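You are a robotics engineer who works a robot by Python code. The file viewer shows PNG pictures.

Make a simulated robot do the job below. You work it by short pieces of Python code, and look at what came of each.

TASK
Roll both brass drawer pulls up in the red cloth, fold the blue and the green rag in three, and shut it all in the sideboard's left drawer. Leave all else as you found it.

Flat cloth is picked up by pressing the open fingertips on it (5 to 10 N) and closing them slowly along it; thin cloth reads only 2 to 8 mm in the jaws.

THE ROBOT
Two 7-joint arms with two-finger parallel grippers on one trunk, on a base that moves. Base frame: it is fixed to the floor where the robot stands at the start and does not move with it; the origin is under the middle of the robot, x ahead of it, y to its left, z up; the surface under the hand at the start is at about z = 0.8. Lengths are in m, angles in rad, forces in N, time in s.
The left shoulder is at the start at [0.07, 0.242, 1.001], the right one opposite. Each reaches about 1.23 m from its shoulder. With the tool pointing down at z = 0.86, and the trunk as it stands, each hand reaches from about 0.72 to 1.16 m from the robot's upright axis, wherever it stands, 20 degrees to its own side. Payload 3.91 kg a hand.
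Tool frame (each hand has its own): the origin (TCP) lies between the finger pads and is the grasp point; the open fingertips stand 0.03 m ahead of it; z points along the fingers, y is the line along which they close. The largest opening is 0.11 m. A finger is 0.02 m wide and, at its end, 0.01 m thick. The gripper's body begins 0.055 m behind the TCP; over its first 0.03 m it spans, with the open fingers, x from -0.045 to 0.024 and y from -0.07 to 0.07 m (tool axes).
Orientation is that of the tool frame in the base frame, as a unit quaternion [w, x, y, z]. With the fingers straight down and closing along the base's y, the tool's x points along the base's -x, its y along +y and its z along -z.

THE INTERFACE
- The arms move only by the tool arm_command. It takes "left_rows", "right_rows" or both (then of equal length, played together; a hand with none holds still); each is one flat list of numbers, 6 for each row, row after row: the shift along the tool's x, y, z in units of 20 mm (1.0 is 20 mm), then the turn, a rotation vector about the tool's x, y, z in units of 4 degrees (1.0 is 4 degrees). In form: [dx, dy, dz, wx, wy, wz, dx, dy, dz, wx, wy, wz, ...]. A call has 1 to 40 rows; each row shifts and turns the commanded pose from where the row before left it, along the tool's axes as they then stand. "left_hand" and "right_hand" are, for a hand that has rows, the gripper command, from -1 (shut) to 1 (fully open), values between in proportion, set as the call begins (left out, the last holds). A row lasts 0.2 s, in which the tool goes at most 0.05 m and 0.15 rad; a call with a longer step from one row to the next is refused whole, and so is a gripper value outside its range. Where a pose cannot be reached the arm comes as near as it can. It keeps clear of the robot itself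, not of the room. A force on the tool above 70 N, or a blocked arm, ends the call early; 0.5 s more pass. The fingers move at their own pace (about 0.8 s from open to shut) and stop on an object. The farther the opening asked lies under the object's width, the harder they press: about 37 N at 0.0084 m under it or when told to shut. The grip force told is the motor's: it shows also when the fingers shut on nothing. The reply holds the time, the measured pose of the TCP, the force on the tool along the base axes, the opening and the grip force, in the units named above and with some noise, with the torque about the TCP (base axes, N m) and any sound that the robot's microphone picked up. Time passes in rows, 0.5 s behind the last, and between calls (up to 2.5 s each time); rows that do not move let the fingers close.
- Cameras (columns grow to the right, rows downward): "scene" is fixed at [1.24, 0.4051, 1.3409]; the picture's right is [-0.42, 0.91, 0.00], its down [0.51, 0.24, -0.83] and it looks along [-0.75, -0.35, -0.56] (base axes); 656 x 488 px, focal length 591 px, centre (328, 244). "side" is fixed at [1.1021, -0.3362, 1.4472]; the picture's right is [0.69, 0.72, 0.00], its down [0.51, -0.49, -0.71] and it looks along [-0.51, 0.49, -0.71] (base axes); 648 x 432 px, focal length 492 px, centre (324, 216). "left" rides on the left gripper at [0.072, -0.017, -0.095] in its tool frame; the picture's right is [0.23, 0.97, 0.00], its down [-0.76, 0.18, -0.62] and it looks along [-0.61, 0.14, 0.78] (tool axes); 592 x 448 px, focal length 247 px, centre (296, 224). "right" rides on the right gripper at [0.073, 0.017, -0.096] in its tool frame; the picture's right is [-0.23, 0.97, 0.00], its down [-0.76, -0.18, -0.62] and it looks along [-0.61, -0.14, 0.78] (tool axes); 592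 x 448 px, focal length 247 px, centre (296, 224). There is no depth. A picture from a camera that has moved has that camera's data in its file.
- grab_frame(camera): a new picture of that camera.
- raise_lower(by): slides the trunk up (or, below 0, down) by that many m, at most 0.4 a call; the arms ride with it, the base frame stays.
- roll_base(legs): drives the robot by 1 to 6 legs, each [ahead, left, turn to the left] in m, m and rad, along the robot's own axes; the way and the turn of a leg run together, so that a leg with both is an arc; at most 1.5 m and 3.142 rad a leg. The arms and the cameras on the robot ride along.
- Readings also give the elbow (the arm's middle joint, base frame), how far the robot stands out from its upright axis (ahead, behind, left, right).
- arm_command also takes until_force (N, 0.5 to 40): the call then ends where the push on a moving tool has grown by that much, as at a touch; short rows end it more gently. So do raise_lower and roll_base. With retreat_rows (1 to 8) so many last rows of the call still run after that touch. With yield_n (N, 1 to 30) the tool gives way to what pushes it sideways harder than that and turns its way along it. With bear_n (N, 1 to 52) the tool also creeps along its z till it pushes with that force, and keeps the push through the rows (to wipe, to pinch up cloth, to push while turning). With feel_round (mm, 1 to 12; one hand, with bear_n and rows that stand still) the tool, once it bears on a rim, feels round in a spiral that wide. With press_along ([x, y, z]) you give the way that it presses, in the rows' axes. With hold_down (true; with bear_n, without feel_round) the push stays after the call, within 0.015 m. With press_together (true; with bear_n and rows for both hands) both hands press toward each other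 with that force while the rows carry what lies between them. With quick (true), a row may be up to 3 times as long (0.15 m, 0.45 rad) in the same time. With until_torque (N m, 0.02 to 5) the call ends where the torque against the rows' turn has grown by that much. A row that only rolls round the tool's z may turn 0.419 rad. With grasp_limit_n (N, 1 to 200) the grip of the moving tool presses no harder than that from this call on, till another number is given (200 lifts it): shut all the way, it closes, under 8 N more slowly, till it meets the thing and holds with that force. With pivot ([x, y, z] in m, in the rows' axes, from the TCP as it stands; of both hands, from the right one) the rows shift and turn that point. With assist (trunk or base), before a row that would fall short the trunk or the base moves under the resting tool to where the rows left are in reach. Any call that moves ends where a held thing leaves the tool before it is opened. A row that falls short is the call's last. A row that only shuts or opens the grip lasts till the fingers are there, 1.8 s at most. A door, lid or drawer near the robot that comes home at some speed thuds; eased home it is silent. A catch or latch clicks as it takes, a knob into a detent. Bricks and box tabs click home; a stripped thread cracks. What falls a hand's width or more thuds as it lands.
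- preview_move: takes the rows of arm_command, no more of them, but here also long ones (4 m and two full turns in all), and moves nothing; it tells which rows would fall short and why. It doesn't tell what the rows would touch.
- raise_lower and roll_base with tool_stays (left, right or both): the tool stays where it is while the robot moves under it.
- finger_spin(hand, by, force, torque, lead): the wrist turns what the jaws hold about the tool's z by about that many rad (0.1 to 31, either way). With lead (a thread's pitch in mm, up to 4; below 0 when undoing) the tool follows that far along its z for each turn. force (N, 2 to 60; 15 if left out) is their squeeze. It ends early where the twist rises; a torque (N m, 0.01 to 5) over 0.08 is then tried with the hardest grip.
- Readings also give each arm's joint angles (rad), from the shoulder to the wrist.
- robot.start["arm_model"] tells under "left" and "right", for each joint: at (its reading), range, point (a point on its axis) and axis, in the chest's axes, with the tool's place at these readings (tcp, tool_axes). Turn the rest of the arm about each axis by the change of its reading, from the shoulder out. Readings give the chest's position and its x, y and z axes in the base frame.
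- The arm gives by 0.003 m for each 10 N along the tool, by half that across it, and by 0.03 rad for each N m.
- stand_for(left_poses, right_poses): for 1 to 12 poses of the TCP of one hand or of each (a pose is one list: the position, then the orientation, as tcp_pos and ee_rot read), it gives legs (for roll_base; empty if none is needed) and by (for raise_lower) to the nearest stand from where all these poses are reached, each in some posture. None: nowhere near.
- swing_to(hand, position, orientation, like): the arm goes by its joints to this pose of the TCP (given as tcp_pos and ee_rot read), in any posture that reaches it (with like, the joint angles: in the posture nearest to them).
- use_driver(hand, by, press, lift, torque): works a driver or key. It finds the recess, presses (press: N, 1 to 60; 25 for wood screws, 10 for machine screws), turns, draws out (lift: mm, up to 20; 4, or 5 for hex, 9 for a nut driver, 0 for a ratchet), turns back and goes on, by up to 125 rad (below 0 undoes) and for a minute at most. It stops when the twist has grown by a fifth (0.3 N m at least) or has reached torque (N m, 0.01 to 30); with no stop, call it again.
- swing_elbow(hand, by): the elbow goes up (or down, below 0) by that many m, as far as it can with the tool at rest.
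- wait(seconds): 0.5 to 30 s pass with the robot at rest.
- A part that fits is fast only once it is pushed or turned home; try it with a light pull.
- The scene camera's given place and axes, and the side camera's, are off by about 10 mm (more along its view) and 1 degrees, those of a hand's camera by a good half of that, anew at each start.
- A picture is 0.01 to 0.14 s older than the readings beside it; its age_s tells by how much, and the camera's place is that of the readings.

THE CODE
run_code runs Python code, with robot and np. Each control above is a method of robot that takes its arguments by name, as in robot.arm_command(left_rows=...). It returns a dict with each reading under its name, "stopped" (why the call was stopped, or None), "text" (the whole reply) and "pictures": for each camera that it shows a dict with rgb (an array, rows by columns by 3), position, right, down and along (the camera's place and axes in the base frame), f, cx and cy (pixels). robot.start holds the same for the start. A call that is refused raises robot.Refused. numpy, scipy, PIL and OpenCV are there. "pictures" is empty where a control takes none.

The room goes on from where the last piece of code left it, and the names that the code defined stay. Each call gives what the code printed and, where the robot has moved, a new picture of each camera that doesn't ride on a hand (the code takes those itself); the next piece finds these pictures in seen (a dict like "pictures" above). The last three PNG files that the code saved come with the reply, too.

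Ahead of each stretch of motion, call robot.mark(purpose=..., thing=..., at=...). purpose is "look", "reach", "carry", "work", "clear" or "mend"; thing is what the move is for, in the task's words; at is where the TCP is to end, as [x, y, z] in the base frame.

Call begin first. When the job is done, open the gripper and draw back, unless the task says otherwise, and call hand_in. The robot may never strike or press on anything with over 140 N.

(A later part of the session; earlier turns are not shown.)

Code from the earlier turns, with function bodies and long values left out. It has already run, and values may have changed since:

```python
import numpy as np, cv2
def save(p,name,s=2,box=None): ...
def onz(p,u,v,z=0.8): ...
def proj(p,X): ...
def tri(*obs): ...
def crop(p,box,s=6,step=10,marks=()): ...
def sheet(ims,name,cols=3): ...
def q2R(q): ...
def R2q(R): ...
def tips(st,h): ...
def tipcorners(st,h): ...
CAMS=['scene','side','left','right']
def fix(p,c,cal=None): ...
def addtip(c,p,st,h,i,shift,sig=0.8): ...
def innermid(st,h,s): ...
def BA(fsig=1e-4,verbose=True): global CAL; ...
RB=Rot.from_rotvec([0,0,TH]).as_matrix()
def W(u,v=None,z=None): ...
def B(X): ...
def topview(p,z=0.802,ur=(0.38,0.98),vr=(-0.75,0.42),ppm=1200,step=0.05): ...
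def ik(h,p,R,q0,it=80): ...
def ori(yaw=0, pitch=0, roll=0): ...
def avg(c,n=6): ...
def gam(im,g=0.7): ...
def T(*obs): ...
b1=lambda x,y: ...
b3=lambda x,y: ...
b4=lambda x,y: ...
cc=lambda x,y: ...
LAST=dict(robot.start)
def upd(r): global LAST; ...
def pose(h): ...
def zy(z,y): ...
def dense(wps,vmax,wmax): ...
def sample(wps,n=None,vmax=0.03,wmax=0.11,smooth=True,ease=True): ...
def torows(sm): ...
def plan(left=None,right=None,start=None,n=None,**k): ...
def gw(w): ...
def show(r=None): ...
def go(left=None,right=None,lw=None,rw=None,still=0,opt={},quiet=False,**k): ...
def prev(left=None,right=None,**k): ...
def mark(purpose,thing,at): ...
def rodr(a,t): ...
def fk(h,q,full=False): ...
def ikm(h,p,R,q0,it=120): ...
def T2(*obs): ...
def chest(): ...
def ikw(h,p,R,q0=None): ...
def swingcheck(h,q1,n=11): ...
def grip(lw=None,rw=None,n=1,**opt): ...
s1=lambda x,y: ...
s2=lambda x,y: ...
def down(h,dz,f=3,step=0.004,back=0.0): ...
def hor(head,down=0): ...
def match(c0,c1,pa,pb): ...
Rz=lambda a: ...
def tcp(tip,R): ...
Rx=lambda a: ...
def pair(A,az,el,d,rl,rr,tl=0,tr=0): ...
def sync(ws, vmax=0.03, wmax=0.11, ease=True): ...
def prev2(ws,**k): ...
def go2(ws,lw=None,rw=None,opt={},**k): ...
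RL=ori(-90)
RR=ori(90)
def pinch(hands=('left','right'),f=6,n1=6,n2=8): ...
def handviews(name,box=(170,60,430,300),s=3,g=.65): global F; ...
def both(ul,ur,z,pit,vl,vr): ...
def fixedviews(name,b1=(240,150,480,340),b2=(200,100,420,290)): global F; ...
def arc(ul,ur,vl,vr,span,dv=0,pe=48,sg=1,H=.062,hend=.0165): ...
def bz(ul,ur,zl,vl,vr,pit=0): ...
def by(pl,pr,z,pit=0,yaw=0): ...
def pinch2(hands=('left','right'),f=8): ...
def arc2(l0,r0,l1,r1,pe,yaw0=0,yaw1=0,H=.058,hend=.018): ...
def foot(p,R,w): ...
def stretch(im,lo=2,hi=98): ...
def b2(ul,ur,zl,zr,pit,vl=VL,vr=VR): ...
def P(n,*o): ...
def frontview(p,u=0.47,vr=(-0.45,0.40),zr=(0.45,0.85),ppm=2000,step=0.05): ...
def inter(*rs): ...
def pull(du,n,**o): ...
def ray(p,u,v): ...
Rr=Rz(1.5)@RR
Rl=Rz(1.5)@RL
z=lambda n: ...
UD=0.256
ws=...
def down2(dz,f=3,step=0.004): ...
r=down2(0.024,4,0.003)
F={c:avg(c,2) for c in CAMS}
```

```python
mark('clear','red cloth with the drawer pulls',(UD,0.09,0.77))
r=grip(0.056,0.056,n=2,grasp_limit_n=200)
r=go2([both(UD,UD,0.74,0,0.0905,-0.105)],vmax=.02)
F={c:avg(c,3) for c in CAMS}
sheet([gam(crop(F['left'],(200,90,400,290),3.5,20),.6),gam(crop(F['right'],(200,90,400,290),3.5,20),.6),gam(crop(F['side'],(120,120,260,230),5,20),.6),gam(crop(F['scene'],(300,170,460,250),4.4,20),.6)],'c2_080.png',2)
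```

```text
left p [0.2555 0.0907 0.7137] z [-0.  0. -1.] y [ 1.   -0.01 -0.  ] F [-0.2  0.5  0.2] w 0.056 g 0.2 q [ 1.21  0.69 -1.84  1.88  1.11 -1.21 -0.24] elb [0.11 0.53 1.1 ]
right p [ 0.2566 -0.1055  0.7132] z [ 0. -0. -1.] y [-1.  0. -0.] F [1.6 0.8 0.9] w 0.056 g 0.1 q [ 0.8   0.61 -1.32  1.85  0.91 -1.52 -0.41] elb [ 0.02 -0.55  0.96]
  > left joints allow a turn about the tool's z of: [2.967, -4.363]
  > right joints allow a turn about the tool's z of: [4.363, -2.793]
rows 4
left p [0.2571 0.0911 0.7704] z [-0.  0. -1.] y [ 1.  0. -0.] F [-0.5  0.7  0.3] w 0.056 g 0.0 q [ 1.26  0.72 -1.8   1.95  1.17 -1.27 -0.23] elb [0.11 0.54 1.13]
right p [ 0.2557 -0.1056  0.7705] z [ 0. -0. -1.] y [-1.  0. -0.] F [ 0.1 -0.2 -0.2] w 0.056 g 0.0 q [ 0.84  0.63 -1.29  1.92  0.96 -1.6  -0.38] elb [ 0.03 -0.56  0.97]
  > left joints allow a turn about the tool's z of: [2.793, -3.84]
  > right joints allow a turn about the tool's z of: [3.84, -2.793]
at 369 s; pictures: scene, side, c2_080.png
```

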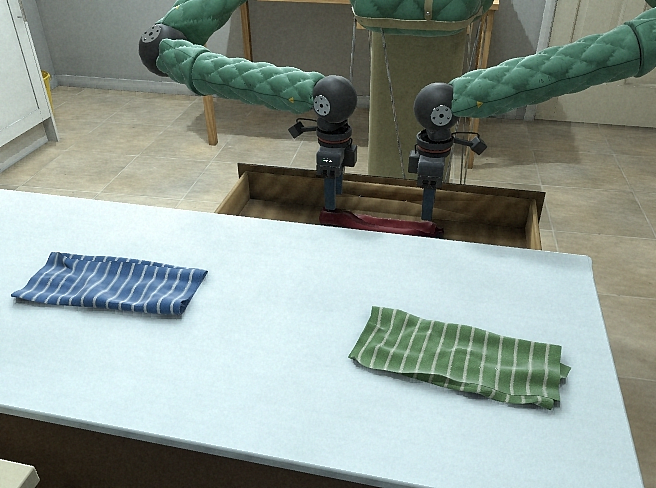

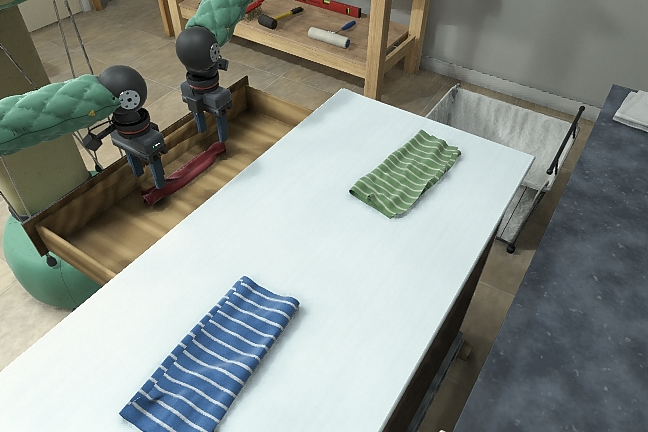

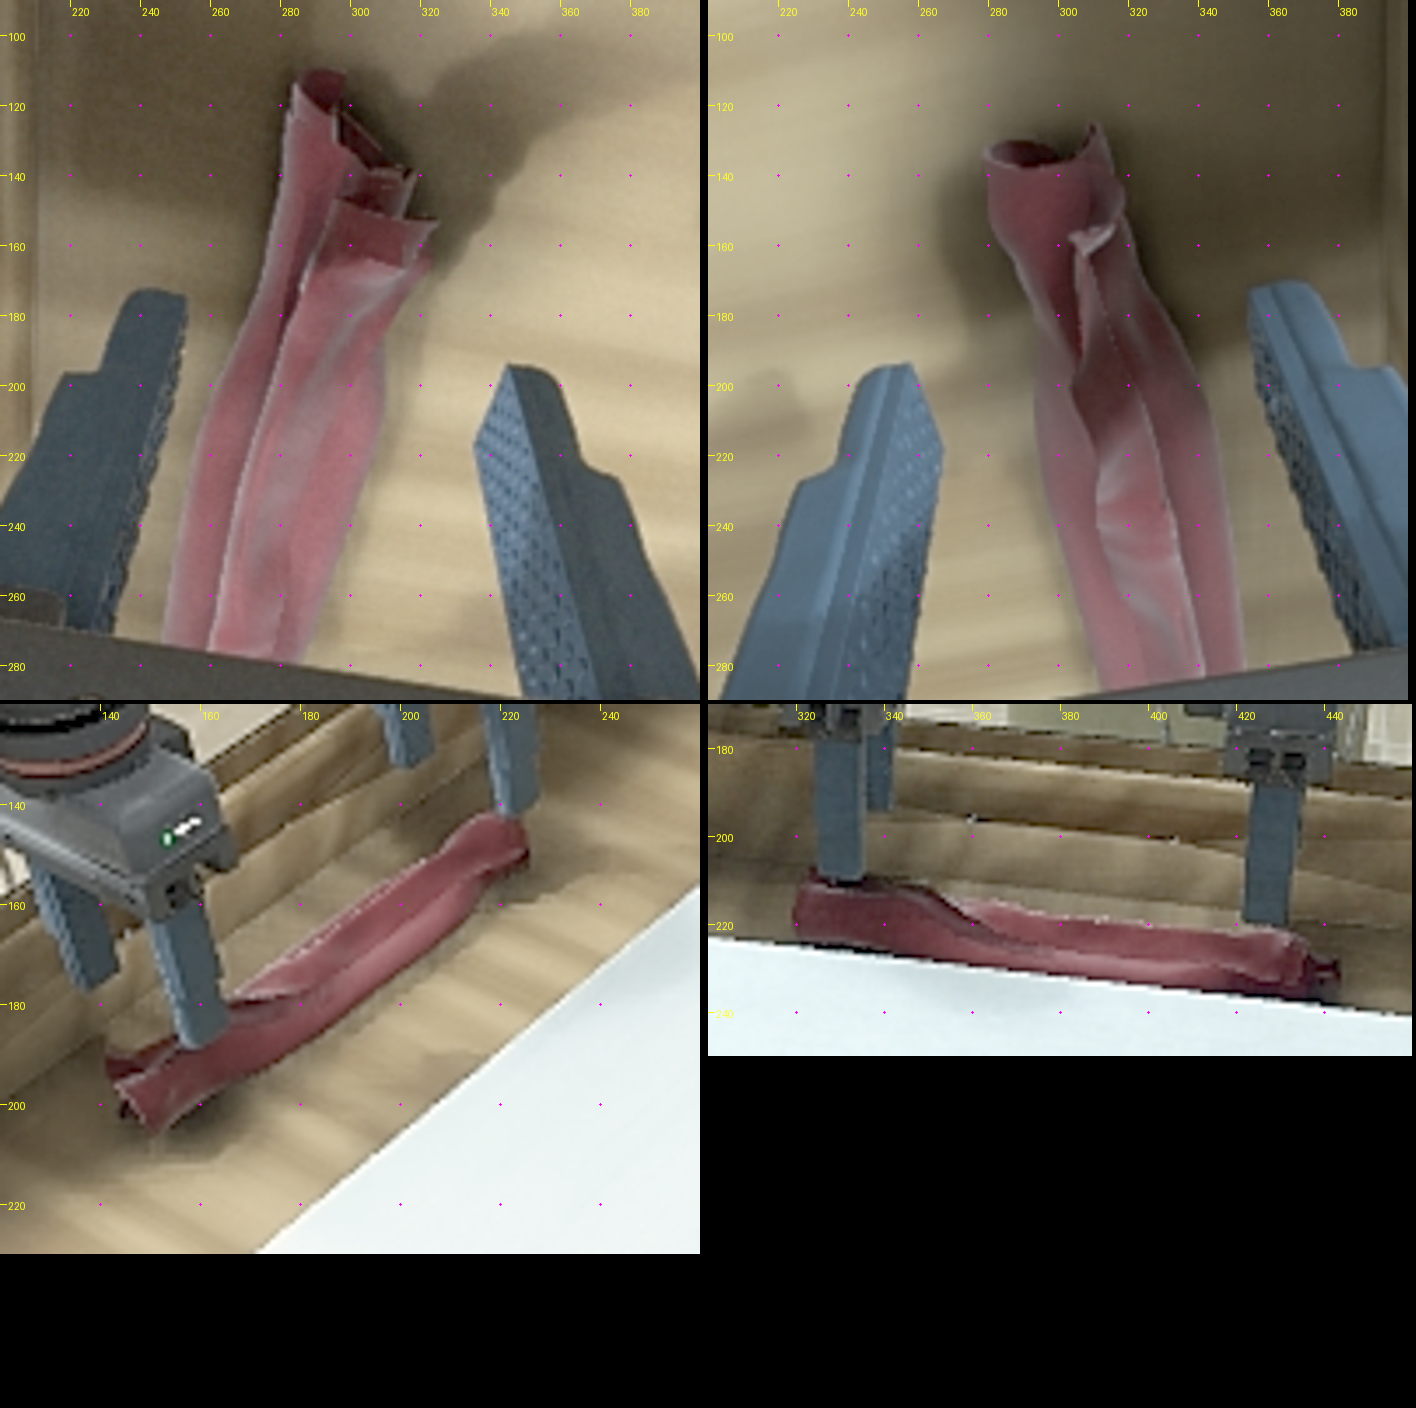

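```python
F={c:avg(c,6) for c in CAMS}
sheet([topview(F['scene'],0.807,(0.63,0.83),(0.0,0.33),2800,0.02),topview(F['side'],0.807,(0.63,0.83),(0.0,0.33),2800,0.02),topview(F['scene'],0.807,(0.59,0.79),(-0.52,-0.19),2800,0.02),topview(F['side'],0.807,(0.59,0.79),(-0.52,-0.19),2800,0.02)],'c2_081.png',2)
def PQ(p,R): return [[float(x) for x in W(p)],[float(x) for x in R2q(RB@R)]]
print(PQ(*pose('left')),LAST['left_tcp_pos'],LAST['left_ee_rot'])
```

```text
[[0.2309, 0.14520000000000002, 0.7704], [-0.0019994092618318008, 0.6248153943224378, 0.7807693167453182, -0.0009997046309159002]] [0.2309, 0.1452, 0.7704] [-0.002, 0.625, 0.781, -0.001]
at 369 s; pictures: c2_081.png
```

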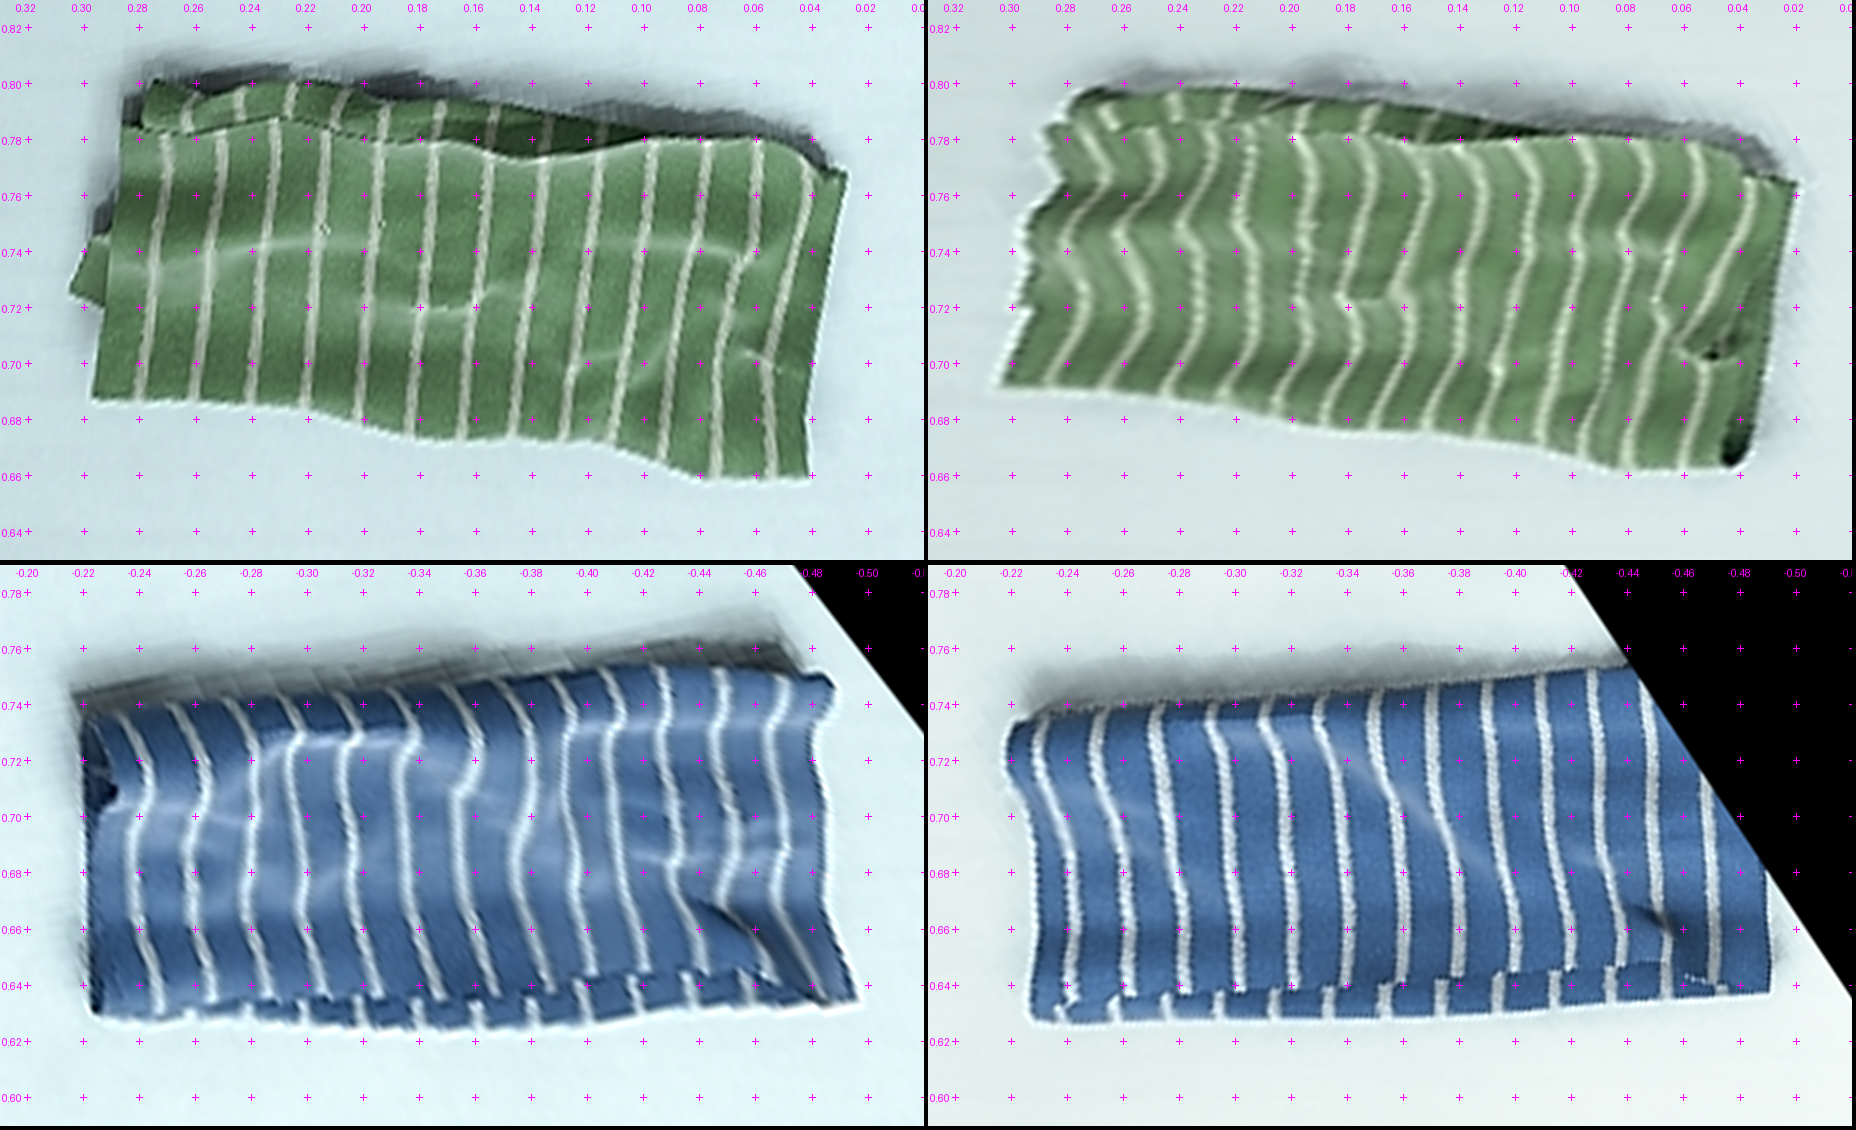

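```python
p=F['left'];P0,R_=pose('left')
for px in[(126,257),(468,307),(82,315),(500,365)]:
    o,d=ray(p,*px);o=R_.T@(B(o)-P0);d=R_.T@(RB.T@d);t=(0.024-o[0])/d[0];print((o+t*d).round(4))
R00=ori(0)
for dist in(0.165,0.155,0.148):
    ws=[both(0.30,0.30,0.87,0,0.12,-0.12),(tcp((0.55,0.16+dist/2,0.86),R00),tcp((0.55,0.16-dist/2,0.86),R00))]
    prev2(ws,vmax=.04,wmax=.13)
G=[tcp((0.742,0.262,0.803),Rz(-6)@R00),tcp((0.722,0.068,0.803),Rz(-6)@R00)]
Bl=[tcp((0.681,-0.252,0.803),Rz(2.6)@R00),tcp((0.691,-0.461,0.803),Rz(2.6)@R00)]
Dg=[tcp((0.365,0.235,0.685),R00),tcp((0.365,0.07,0.685),R00)];Db=[tcp((0.365,-0.075,0.685),R00),tcp((0.365,-0.25,0.685),R00)]
for nm,S in[('green',[G,Dg]),('blue',[Bl,Db]),('all',[G,Dg,Bl,Db])]:
    r=robot.stand_for(left_poses=[sum(PQ(*s[0]),[]) for s in S],right_poses=[sum(PQ(*s[1]),[]) for s in S]);print(nm,r['text'] if isinstance(r,dict) and 'text' in r else r)
```

```text
[ 0.024  -0.0529 -0.0566]
[ 0.024   0.0516 -0.0562]
[ 0.024  -0.053  -0.0737]
[ 0.024   0.0505 -0.0741]
18 rows; tip distance [0.165 0.255] every row is in reach
18 rows; tip distance [0.155 0.254] every row is in reach
18 rows; tip distance [0.148 0.253] every row is in reach
green legs: [[0.3, 0.075, 0.0]]
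by: 0.0
blue legs: [[0.3, -0.075, 0.0]]
by: 0.0
all legs: [[0.3, 0.0, 0.0]]
by: -0.1
at 369 s; pictures: scene, side
```

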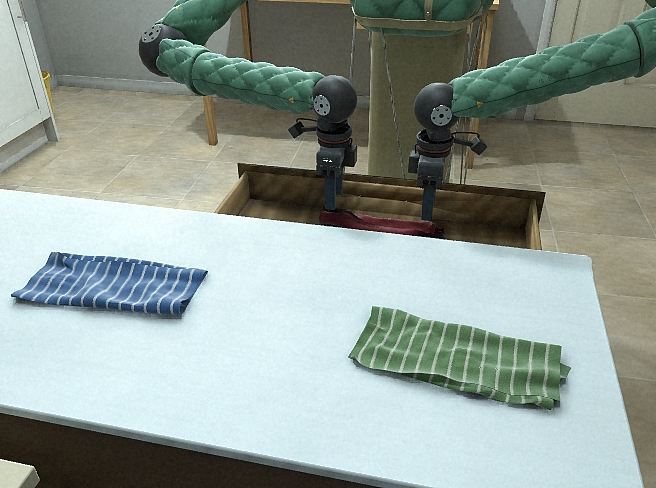

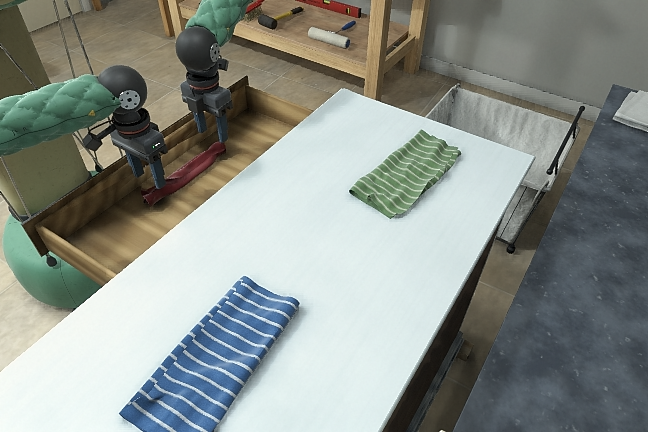

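```python
for sh in(0.13,0.17):
    print('shift',sh)
    for nm,S in[('G',G),('Dg',Dg),('Bl',Bl),('Db',Db)]:
        for h,(p,R) in zip(('left','right'),S):
            q,e,m,j=ikw(h,np.array(p)-[sh,0,0],R);print(' ',nm,h,q.round(2),round(float(e),4),round(float(m),2),j)
    for h in('left','right'):
      for pit in(30,60):
        p,R=tcp((0.145,-0.012,0.72),ori(0,pit));q,e,m,j=ikw(h,p-[sh,0,0],R);print('  push',h,pit,q.round(2),round(float(e),4),round(float(m),2),j)
```

```text
shift 0.13
  G left [ 1.33  0.54 -1.61  1.    1.48 -1.32  0.39] 0.0 0.69 6
  G right [ 1.31  0.01 -1.58  0.76  1.4  -1.37  0.86] 0.0 0.41 2
  Dg left [ 1.    0.95 -1.6   1.94  1.06 -1.24  1.1 ] 0.0 0.57 4
  Dg right [ 1.12  0.32 -1.75  1.72  1.09 -1.34  1.48] 0.0 0.67 6
  Bl left [ 1.3  -0.15 -1.6   0.67  1.4  -1.37  0.91] 0.0 0.25 2
  Bl right [ 1.27  0.72 -1.51  1.09  1.43 -1.34  0.32] 0.0 0.67 6
  Db left [ 1.13  0.42 -1.75  1.78  1.08 -1.32  1.48] 0.0 0.68 6
  Db right [ 0.96  0.87 -1.54  1.92  1.04 -1.31  1.1 ] 0.0 0.59 4
  push left 30 [ 0.48  0.58 -1.52  2.34 -0.02 -1.76  1.54] 0.0 0.17 4
  push left 60 [-0.22  0.47 -1.05  2.26 -0.92 -1.29  1.19] 0.0 0.26 4
  push right 30 [-0.2   0.27 -0.86  2.31 -0.38 -1.62  0.79] 0.0 0.2 4
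  push right 60 [-0.23  0.42 -1.05  2.23 -0.93 -1.26  1.14] 0.0 0.28 4
shift 0.17
  G left [ 1.33  0.62 -1.63  1.17  1.47 -1.31  0.48] 0.0 0.7 6
  G right [ 1.32  0.09 -1.63  0.96  1.41 -1.36  0.98] 0.0 0.49 2
  Dg left [ 0.96  0.99 -1.59  2.02  1.01 -1.25  1.15] 0.0 0.49 4
  Dg right [ 1.11  0.33 -1.77  1.8   1.06 -1.35  1.55] 0.0 0.65 6
  Bl left [ 1.31 -0.07 -1.64  0.88  1.4  -1.37  1.04] 0.0 0.33 2
  Bl right [ 1.26  0.8  -1.53  1.24  1.42 -1.33  0.39] 0.0 0.68 6
  Db left [ 1.11  0.43 -1.77  1.85  1.05 -1.34  1.55] 0.0 0.66 4
  Db right [ 0.91  0.91 -1.53  2.    0.99 -1.32  1.14] 0.0 0.51 4
  push left 30 [ 0.02  0.5  -1.16  2.37 -0.29 -1.73  1.17] 0.0 0.14 4
  push left 60 [-0.28  0.48 -1.07  2.27 -1.   -1.29  1.21] 0.0 0.24 4
  push right 30 [-0.32  0.24 -0.85  2.35 -0.47 -1.58  0.75] 0.0 0.17 4
  push right 60 [-0.28  0.43 -1.08  2.25 -1.   -1.27  1.17] 0.0 0.26 4
at 369 s; pictures: none, as the robot has not moved
```

```python
mark('reach','green rag',(0.742,0.262,0.834))
Rg=Rz(-6)@R00
ws=[both(0.275,0.275,0.80,0,0.105,-0.095),(tcp((0.40,0.18,0.865),Rz(40)@RL),tcp((0.39,-0.03,0.865),Rz(-48)@RR)),(tcp((0.60,0.262,0.865),Rg),tcp((0.58,0.066,0.865),Rg))]
prev2(ws,vmax=.04,wmax=.13)
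r=go2(ws,vmax=.04,wmax=.13,lw=0.038,rw=0.038)
r=upd(robot.roll_base(legs=[[0.14,0.002,0.0]]));show(r)
print(B(np.array(LAST['robot x, y, heading'])*[1,1,0]),LAST['robot x, y, heading'])
F={c:avg(c,4) for c in CAMS}
sheet([gam(crop(F['left'],(170,70,430,290),3.5,20),.7),gam(crop(F['right'],(180,70,440,290),3.5,20),.7)],'c2_082.png',2)
```

```text
17 rows; tip distance [0.197 0.21 ] every row is in reach
rows 17
left p [0.5976 0.2638 0.8963] z [ 0.01 -0.   -1.  ] y [ 0.1   0.99 -0.  ] F [-0.1  0.8  0. ] w 0.0381 g 0.1 q [ 1.39  0.63 -1.58  1.18  1.46 -1.39  0.48] elb [0.15 0.5  1.18]
right p [0.5797 0.0669 0.8945] z [-0.    0.01 -1.  ] y [0.1  0.99 0.01] F [ 0.4 -0.3 -0.2] w 0.0381 g 0.1 q [ 1.11  0.02 -0.99  0.97  0.86 -1.71  0.84] elb [ 0.18 -0.25  1.05]
  > left joints allow a turn about the tool's z of: [3.316, -2.443]
  > right joints allow a turn about the tool's z of: [2.443, -3.84]
left p [0.7349 0.2708 0.8958] z [ 0.01 -0.   -1.  ] y [ 0.09  1.   -0.  ] F [-0.1  0.5  0. ] w 0.0381 g 0.1 q [ 1.39  0.63 -1.58  1.19  1.46 -1.39  0.48] elb [0.29 0.51 1.18]
right p [0.7185 0.0736 0.8941] z [-0.01  0.   -1.  ] y [0.09 1.   0.  ] F [ 0.3 -0.2 -0.2] w 0.0381 g 0.0 q [ 1.11  0.02 -0.99  0.97  0.86 -1.71  0.84] elb [ 0.32 -0.25  1.05]
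[-0.2425 -0.016   0.    ] [-0.2331, -0.0687, 0.21]
at 375 s; pictures: scene, side, c2_082.png
```

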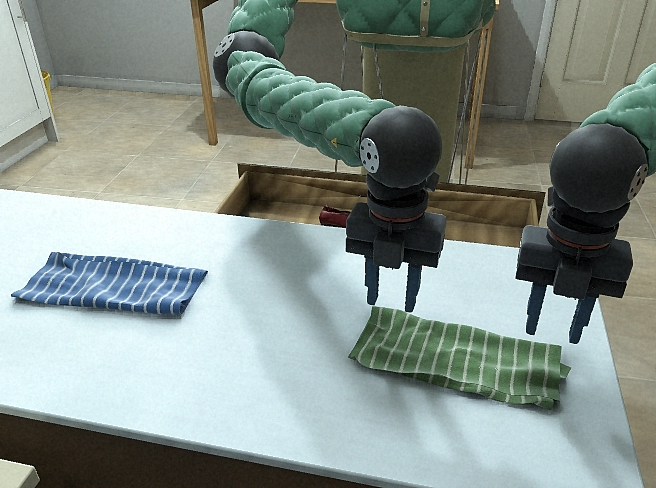

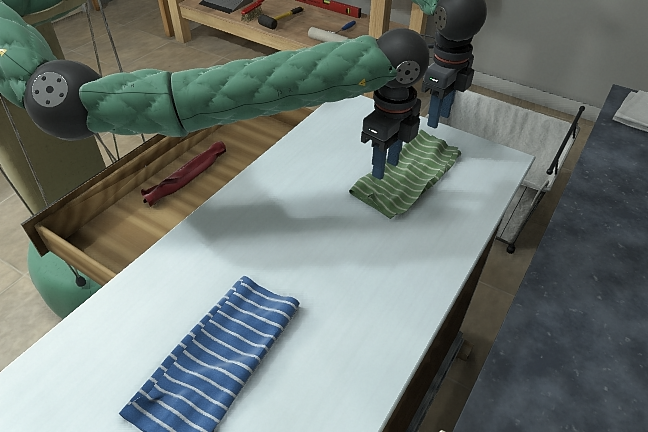

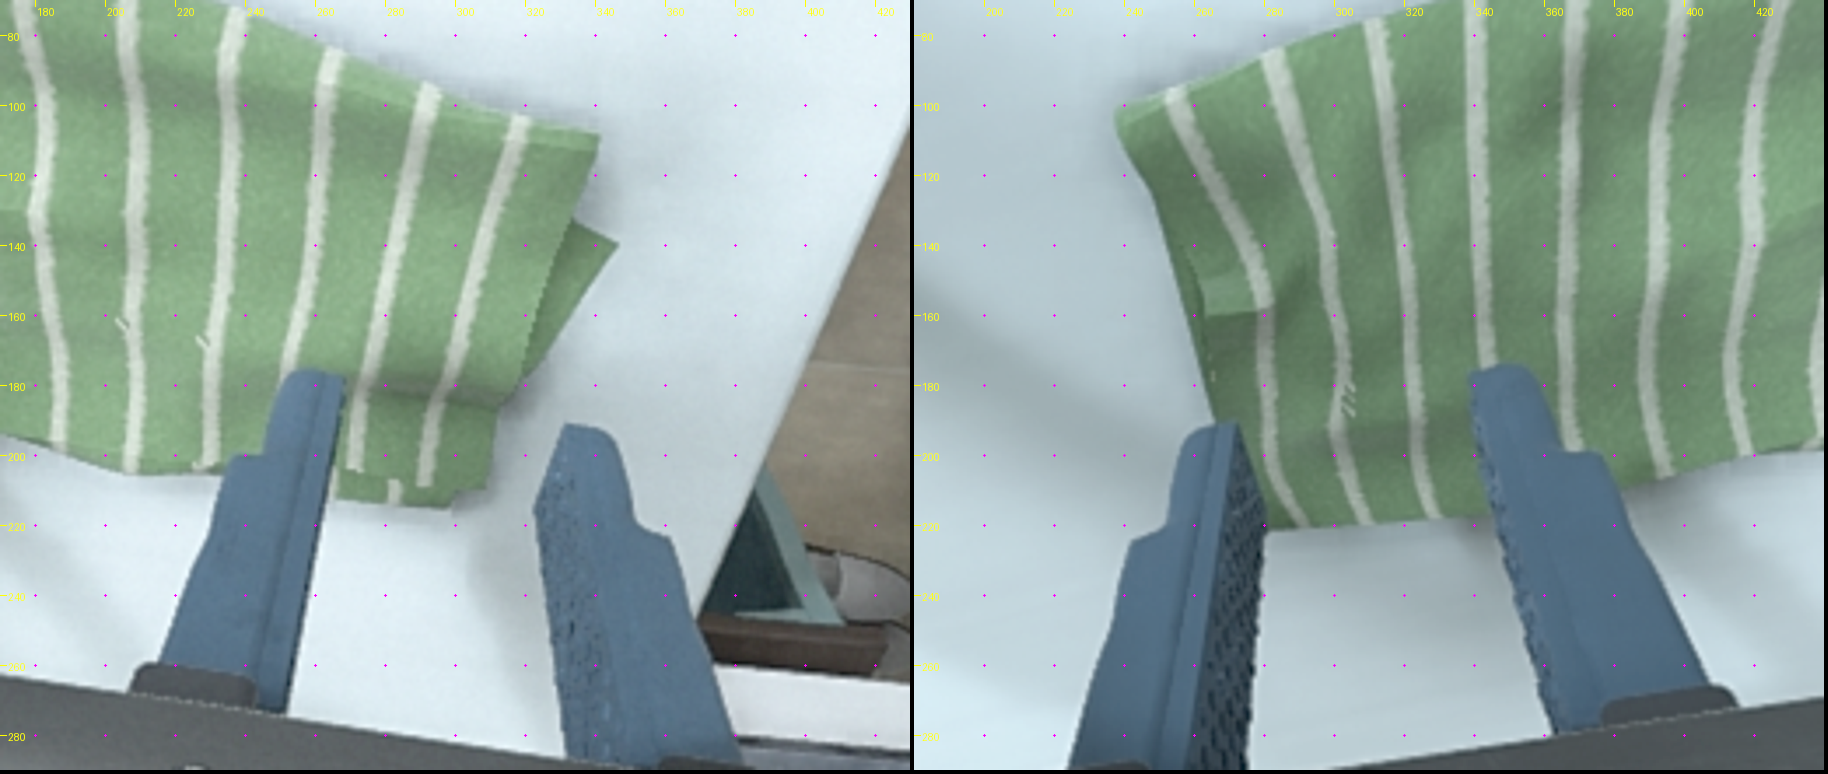

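```python
r=go2([(tcp((0.743,0.257,0.83),Rg),tcp((0.726,0.074,0.83),Rg)),(tcp((0.743,0.256,0.807),Rg),tcp((0.726,0.074,0.807),Rg))],vmax=.018)
T0={h:np.array(LAST[h+'_torque']) for h in('left','right')}
r=upd(robot.arm_command(**z(5),bear_n=8));show(r)
for h in T0: print(h,RB.T@(np.array(LAST[h+'_torque'])-T0[h]))
F={c:avg(c,2) for c in CAMS}
sheet([gam(crop(F['left'],(190,100,410,290),4,20),.7),gam(crop(F['right'],(200,100,420,290),4,20),.7)],'c2_083.png',2)
```

```text
rows 4
left p [0.7418 0.2552 0.8379] z [ 0.  0. -1.] y [0.1  0.99 0.  ] F [-0.2  0.6  0.2] w 0.0381 g 0.0 q [ 1.32  0.57 -1.57  1.1   1.44 -1.35  0.45] elb [0.3  0.48 1.15]
right p [0.7245 0.0725 0.8381] z [ 0.01 -0.   -1.  ] y [ 0.11  0.99 -0.  ] F [-0.   0.3  0. ] w 0.0381 g 0.1 q [ 1.08 -0.01 -1.    0.88  0.82 -1.63  0.81] elb [ 0.31 -0.23  1.03]
  > left joints allow a turn about the tool's z of: [3.316, -2.618]
  > right joints allow a turn about the tool's z of: [2.443, -3.84]
left p [0.742  0.2553 0.8325] z [ 0.01  0.   -1.  ] y [0.1  0.99 0.  ] F [-1.3  0.9  9.5] w 0.0381 g 0.3 q [ 1.31  0.56 -1.57  1.08  1.43 -1.34  0.44] elb [0.3  0.47 1.15]
right p [0.7248 0.073  0.8326] z [ 0.01 -0.   -1.  ] y [ 0.1   0.99 -0.  ] F [ 1.  -0.3  7.3] w 0.0381 g 0.2 q [ 1.08 -0.02 -1.    0.86  0.82 -1.61  0.8 ] elb [ 0.31 -0.23  1.03]
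  > left joints allow a turn about the tool's z of: [3.316, -2.618]
  > right joints allow a turn about the tool's z of: [2.443, -3.84]
left [-0.0066 -0.0293  0.    ]
right [ 0.0315  0.0032 -0.01  ]
at 379 s; pictures: scene, side, c2_083.png
```

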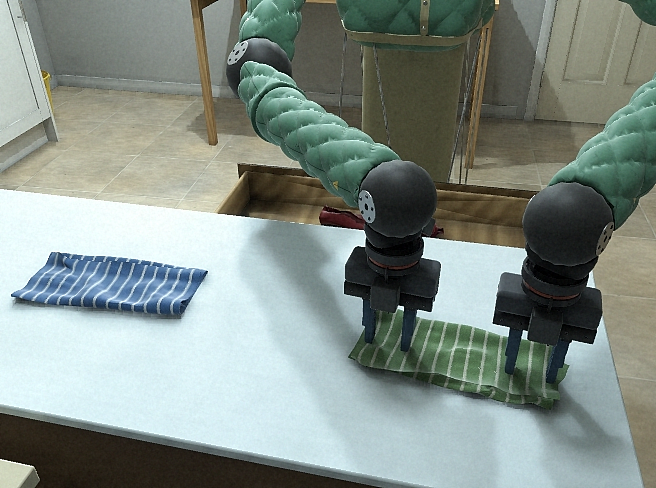

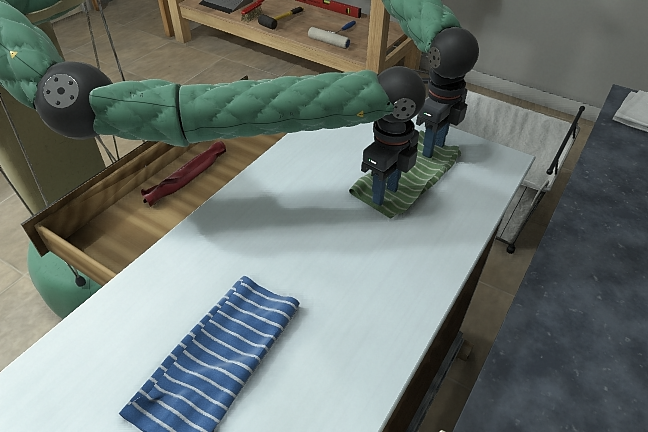

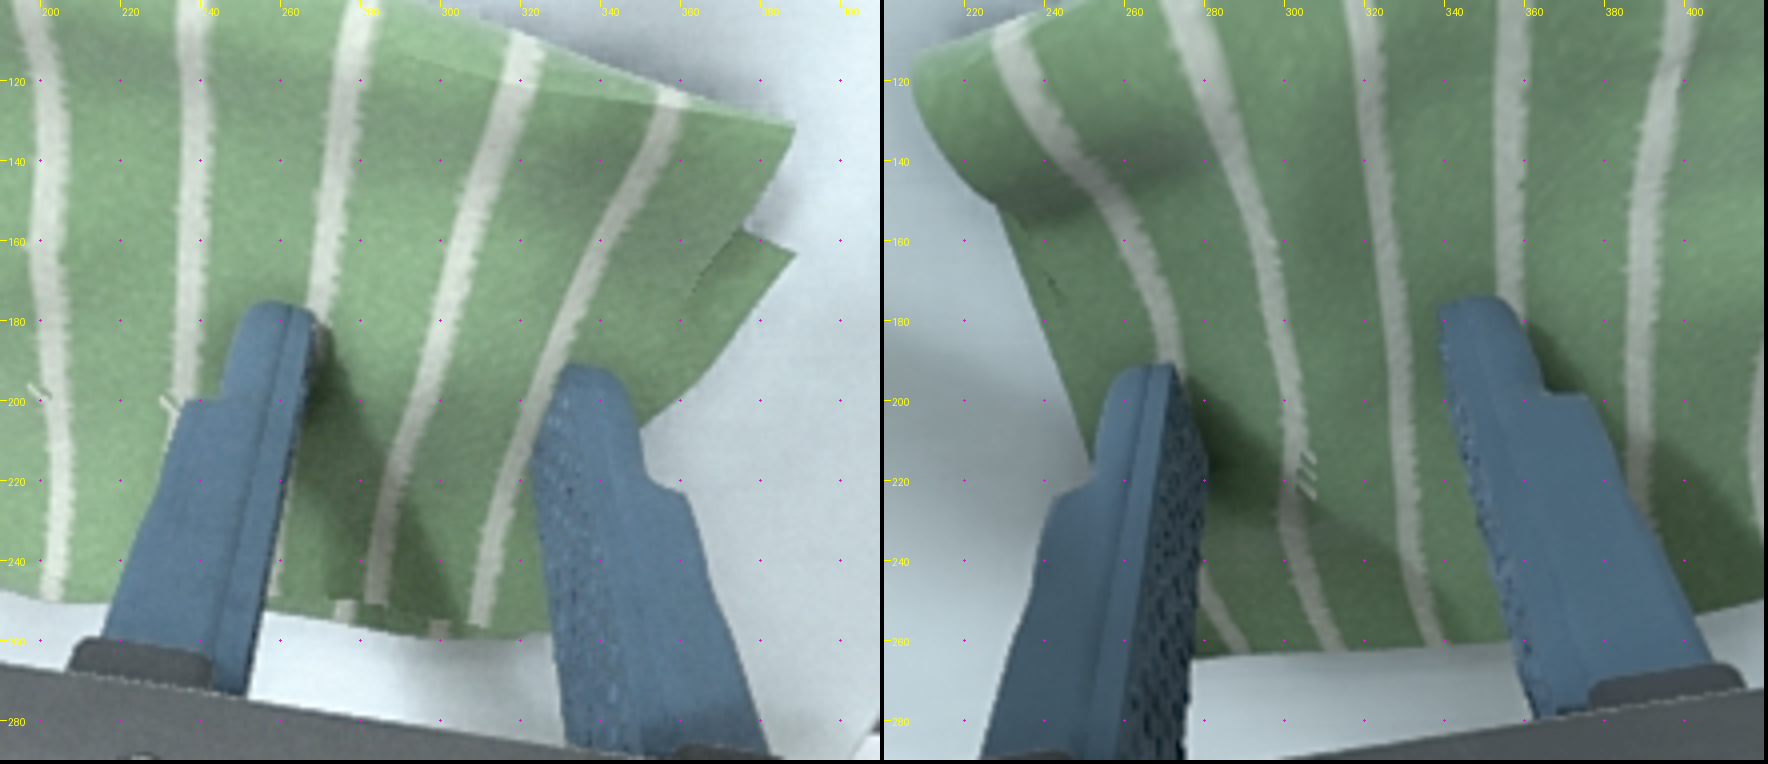

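```python
def inward(d,n,still):
    return dict(left_rows=[0,-d/n/0.02,0,0,0,0]*n+[0.]*6*still,right_rows=[0,d/n/0.02,0,0,0,0]*n+[0.]*6*still)
r=upd(robot.arm_command(**inward(0.017,4,4),left_hand=-1,right_hand=-1,bear_n=8,grasp_limit_n=13));show(r)
F={c:avg(c,3) for c in CAMS}
sheet([gam(crop(F['left'],(170,80,430,290),3.4,20),.7),gam(crop(F['right'],(180,80,440,290),3.4,20),.7),gam(crop(F['scene'],(350,290,580,420),3.8,20),.7),gam(crop(F['side'],(340,120,480,230),6,20),.7)],'c2_084.png',2)
```

```text
left p [0.7403 0.2384 0.8329] z [ 0.01  0.   -1.  ] y [0.11 0.99 0.  ] F [0.2 2.7 7.1] w 0.0157 g 2.0 q [ 1.31  0.55 -1.57  1.1   1.42 -1.34  0.47] elb [0.3  0.47 1.15]
right p [0.7265 0.0905 0.8325] z [ 0.01 -0.   -1.  ] y [ 0.11  0.99 -0.  ] F [1.6 0.4 8.5] w 0.014 g 1.8 q [ 1.09 -0.05 -1.    0.82  0.81 -1.61  0.8 ] elb [ 0.31 -0.21  1.04]
  > left joints allow a turn about the tool's z of: [3.316, -2.618]
  > right joints allow a turn about the tool's z of: [2.443, -3.84]
at 381 s; pictures: scene, side, c2_084.png
```

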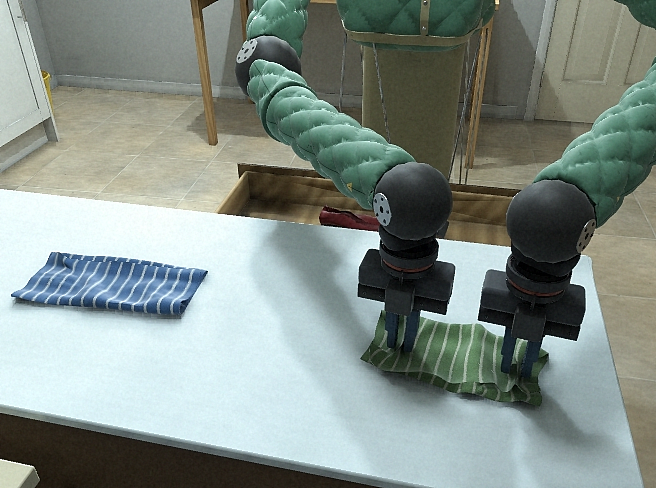

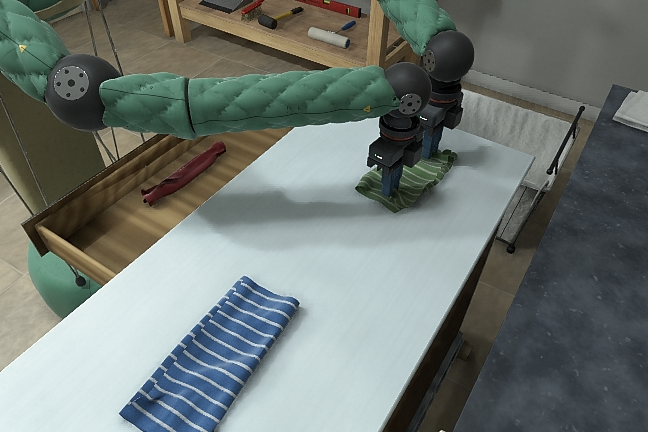

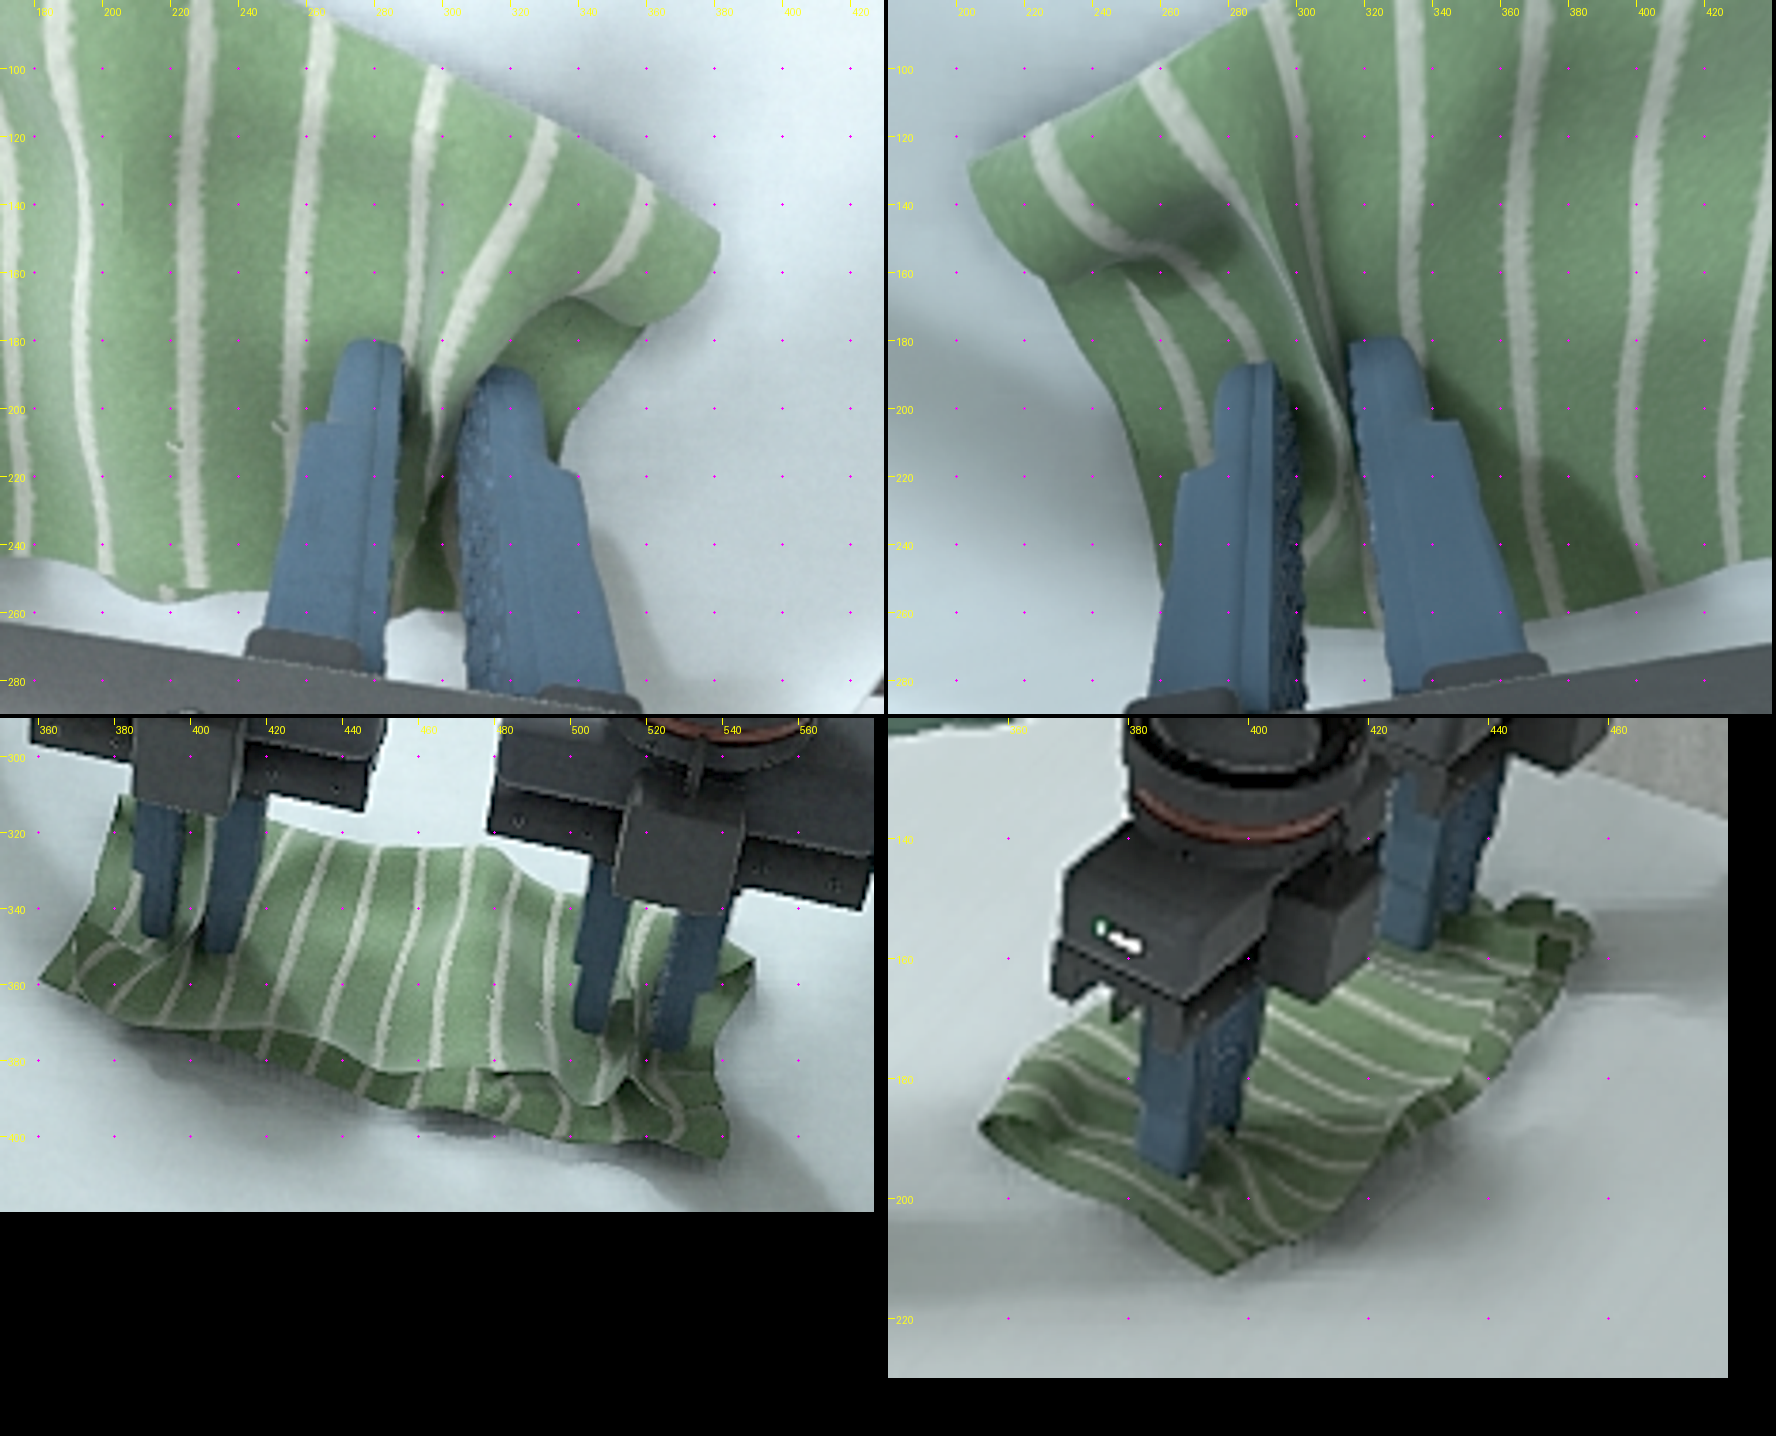

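```python
r=upd(robot.arm_command(**z(5),left_hand=-1,right_hand=-1,bear_n=8));show(r)
F={c:avg(c,3) for c in CAMS}
sheet([gam(crop(F['left'],(170,80,430,290),3.4,20),.7),gam(crop(F['right'],(180,80,440,290),3.4,20),.7),gam(crop(F['scene'],(350,290,580,420),3.8,20),.7),gam(crop(F['side'],(340,120,480,230),6,20),.7)],'c2_085.png',2)
```

```text
left p [0.7406 0.2378 0.8331] z [ 0. -0. -1.] y [ 0.11  0.99 -0.  ] F [-0.2  0.7  8.4] w 0.008 g 15.2 q [ 1.31  0.55 -1.56  1.09  1.43 -1.35  0.46] elb [0.3  0.47 1.15]
right p [0.7265 0.0902 0.8325] z [ 0. -0. -1.] y [ 0.1   0.99 -0.  ] F [0.4 0.1 8.2] w 0.0021 g 15.5 q [ 1.09 -0.05 -1.    0.82  0.81 -1.61  0.8 ] elb [ 0.31 -0.21  1.03]
  > left joints allow a turn about the tool's z of: [3.316, -2.618]
  > right joints allow a turn about the tool's z of: [2.443, -3.84]
at 382 s; pictures: scene, side, c2_085.png
```

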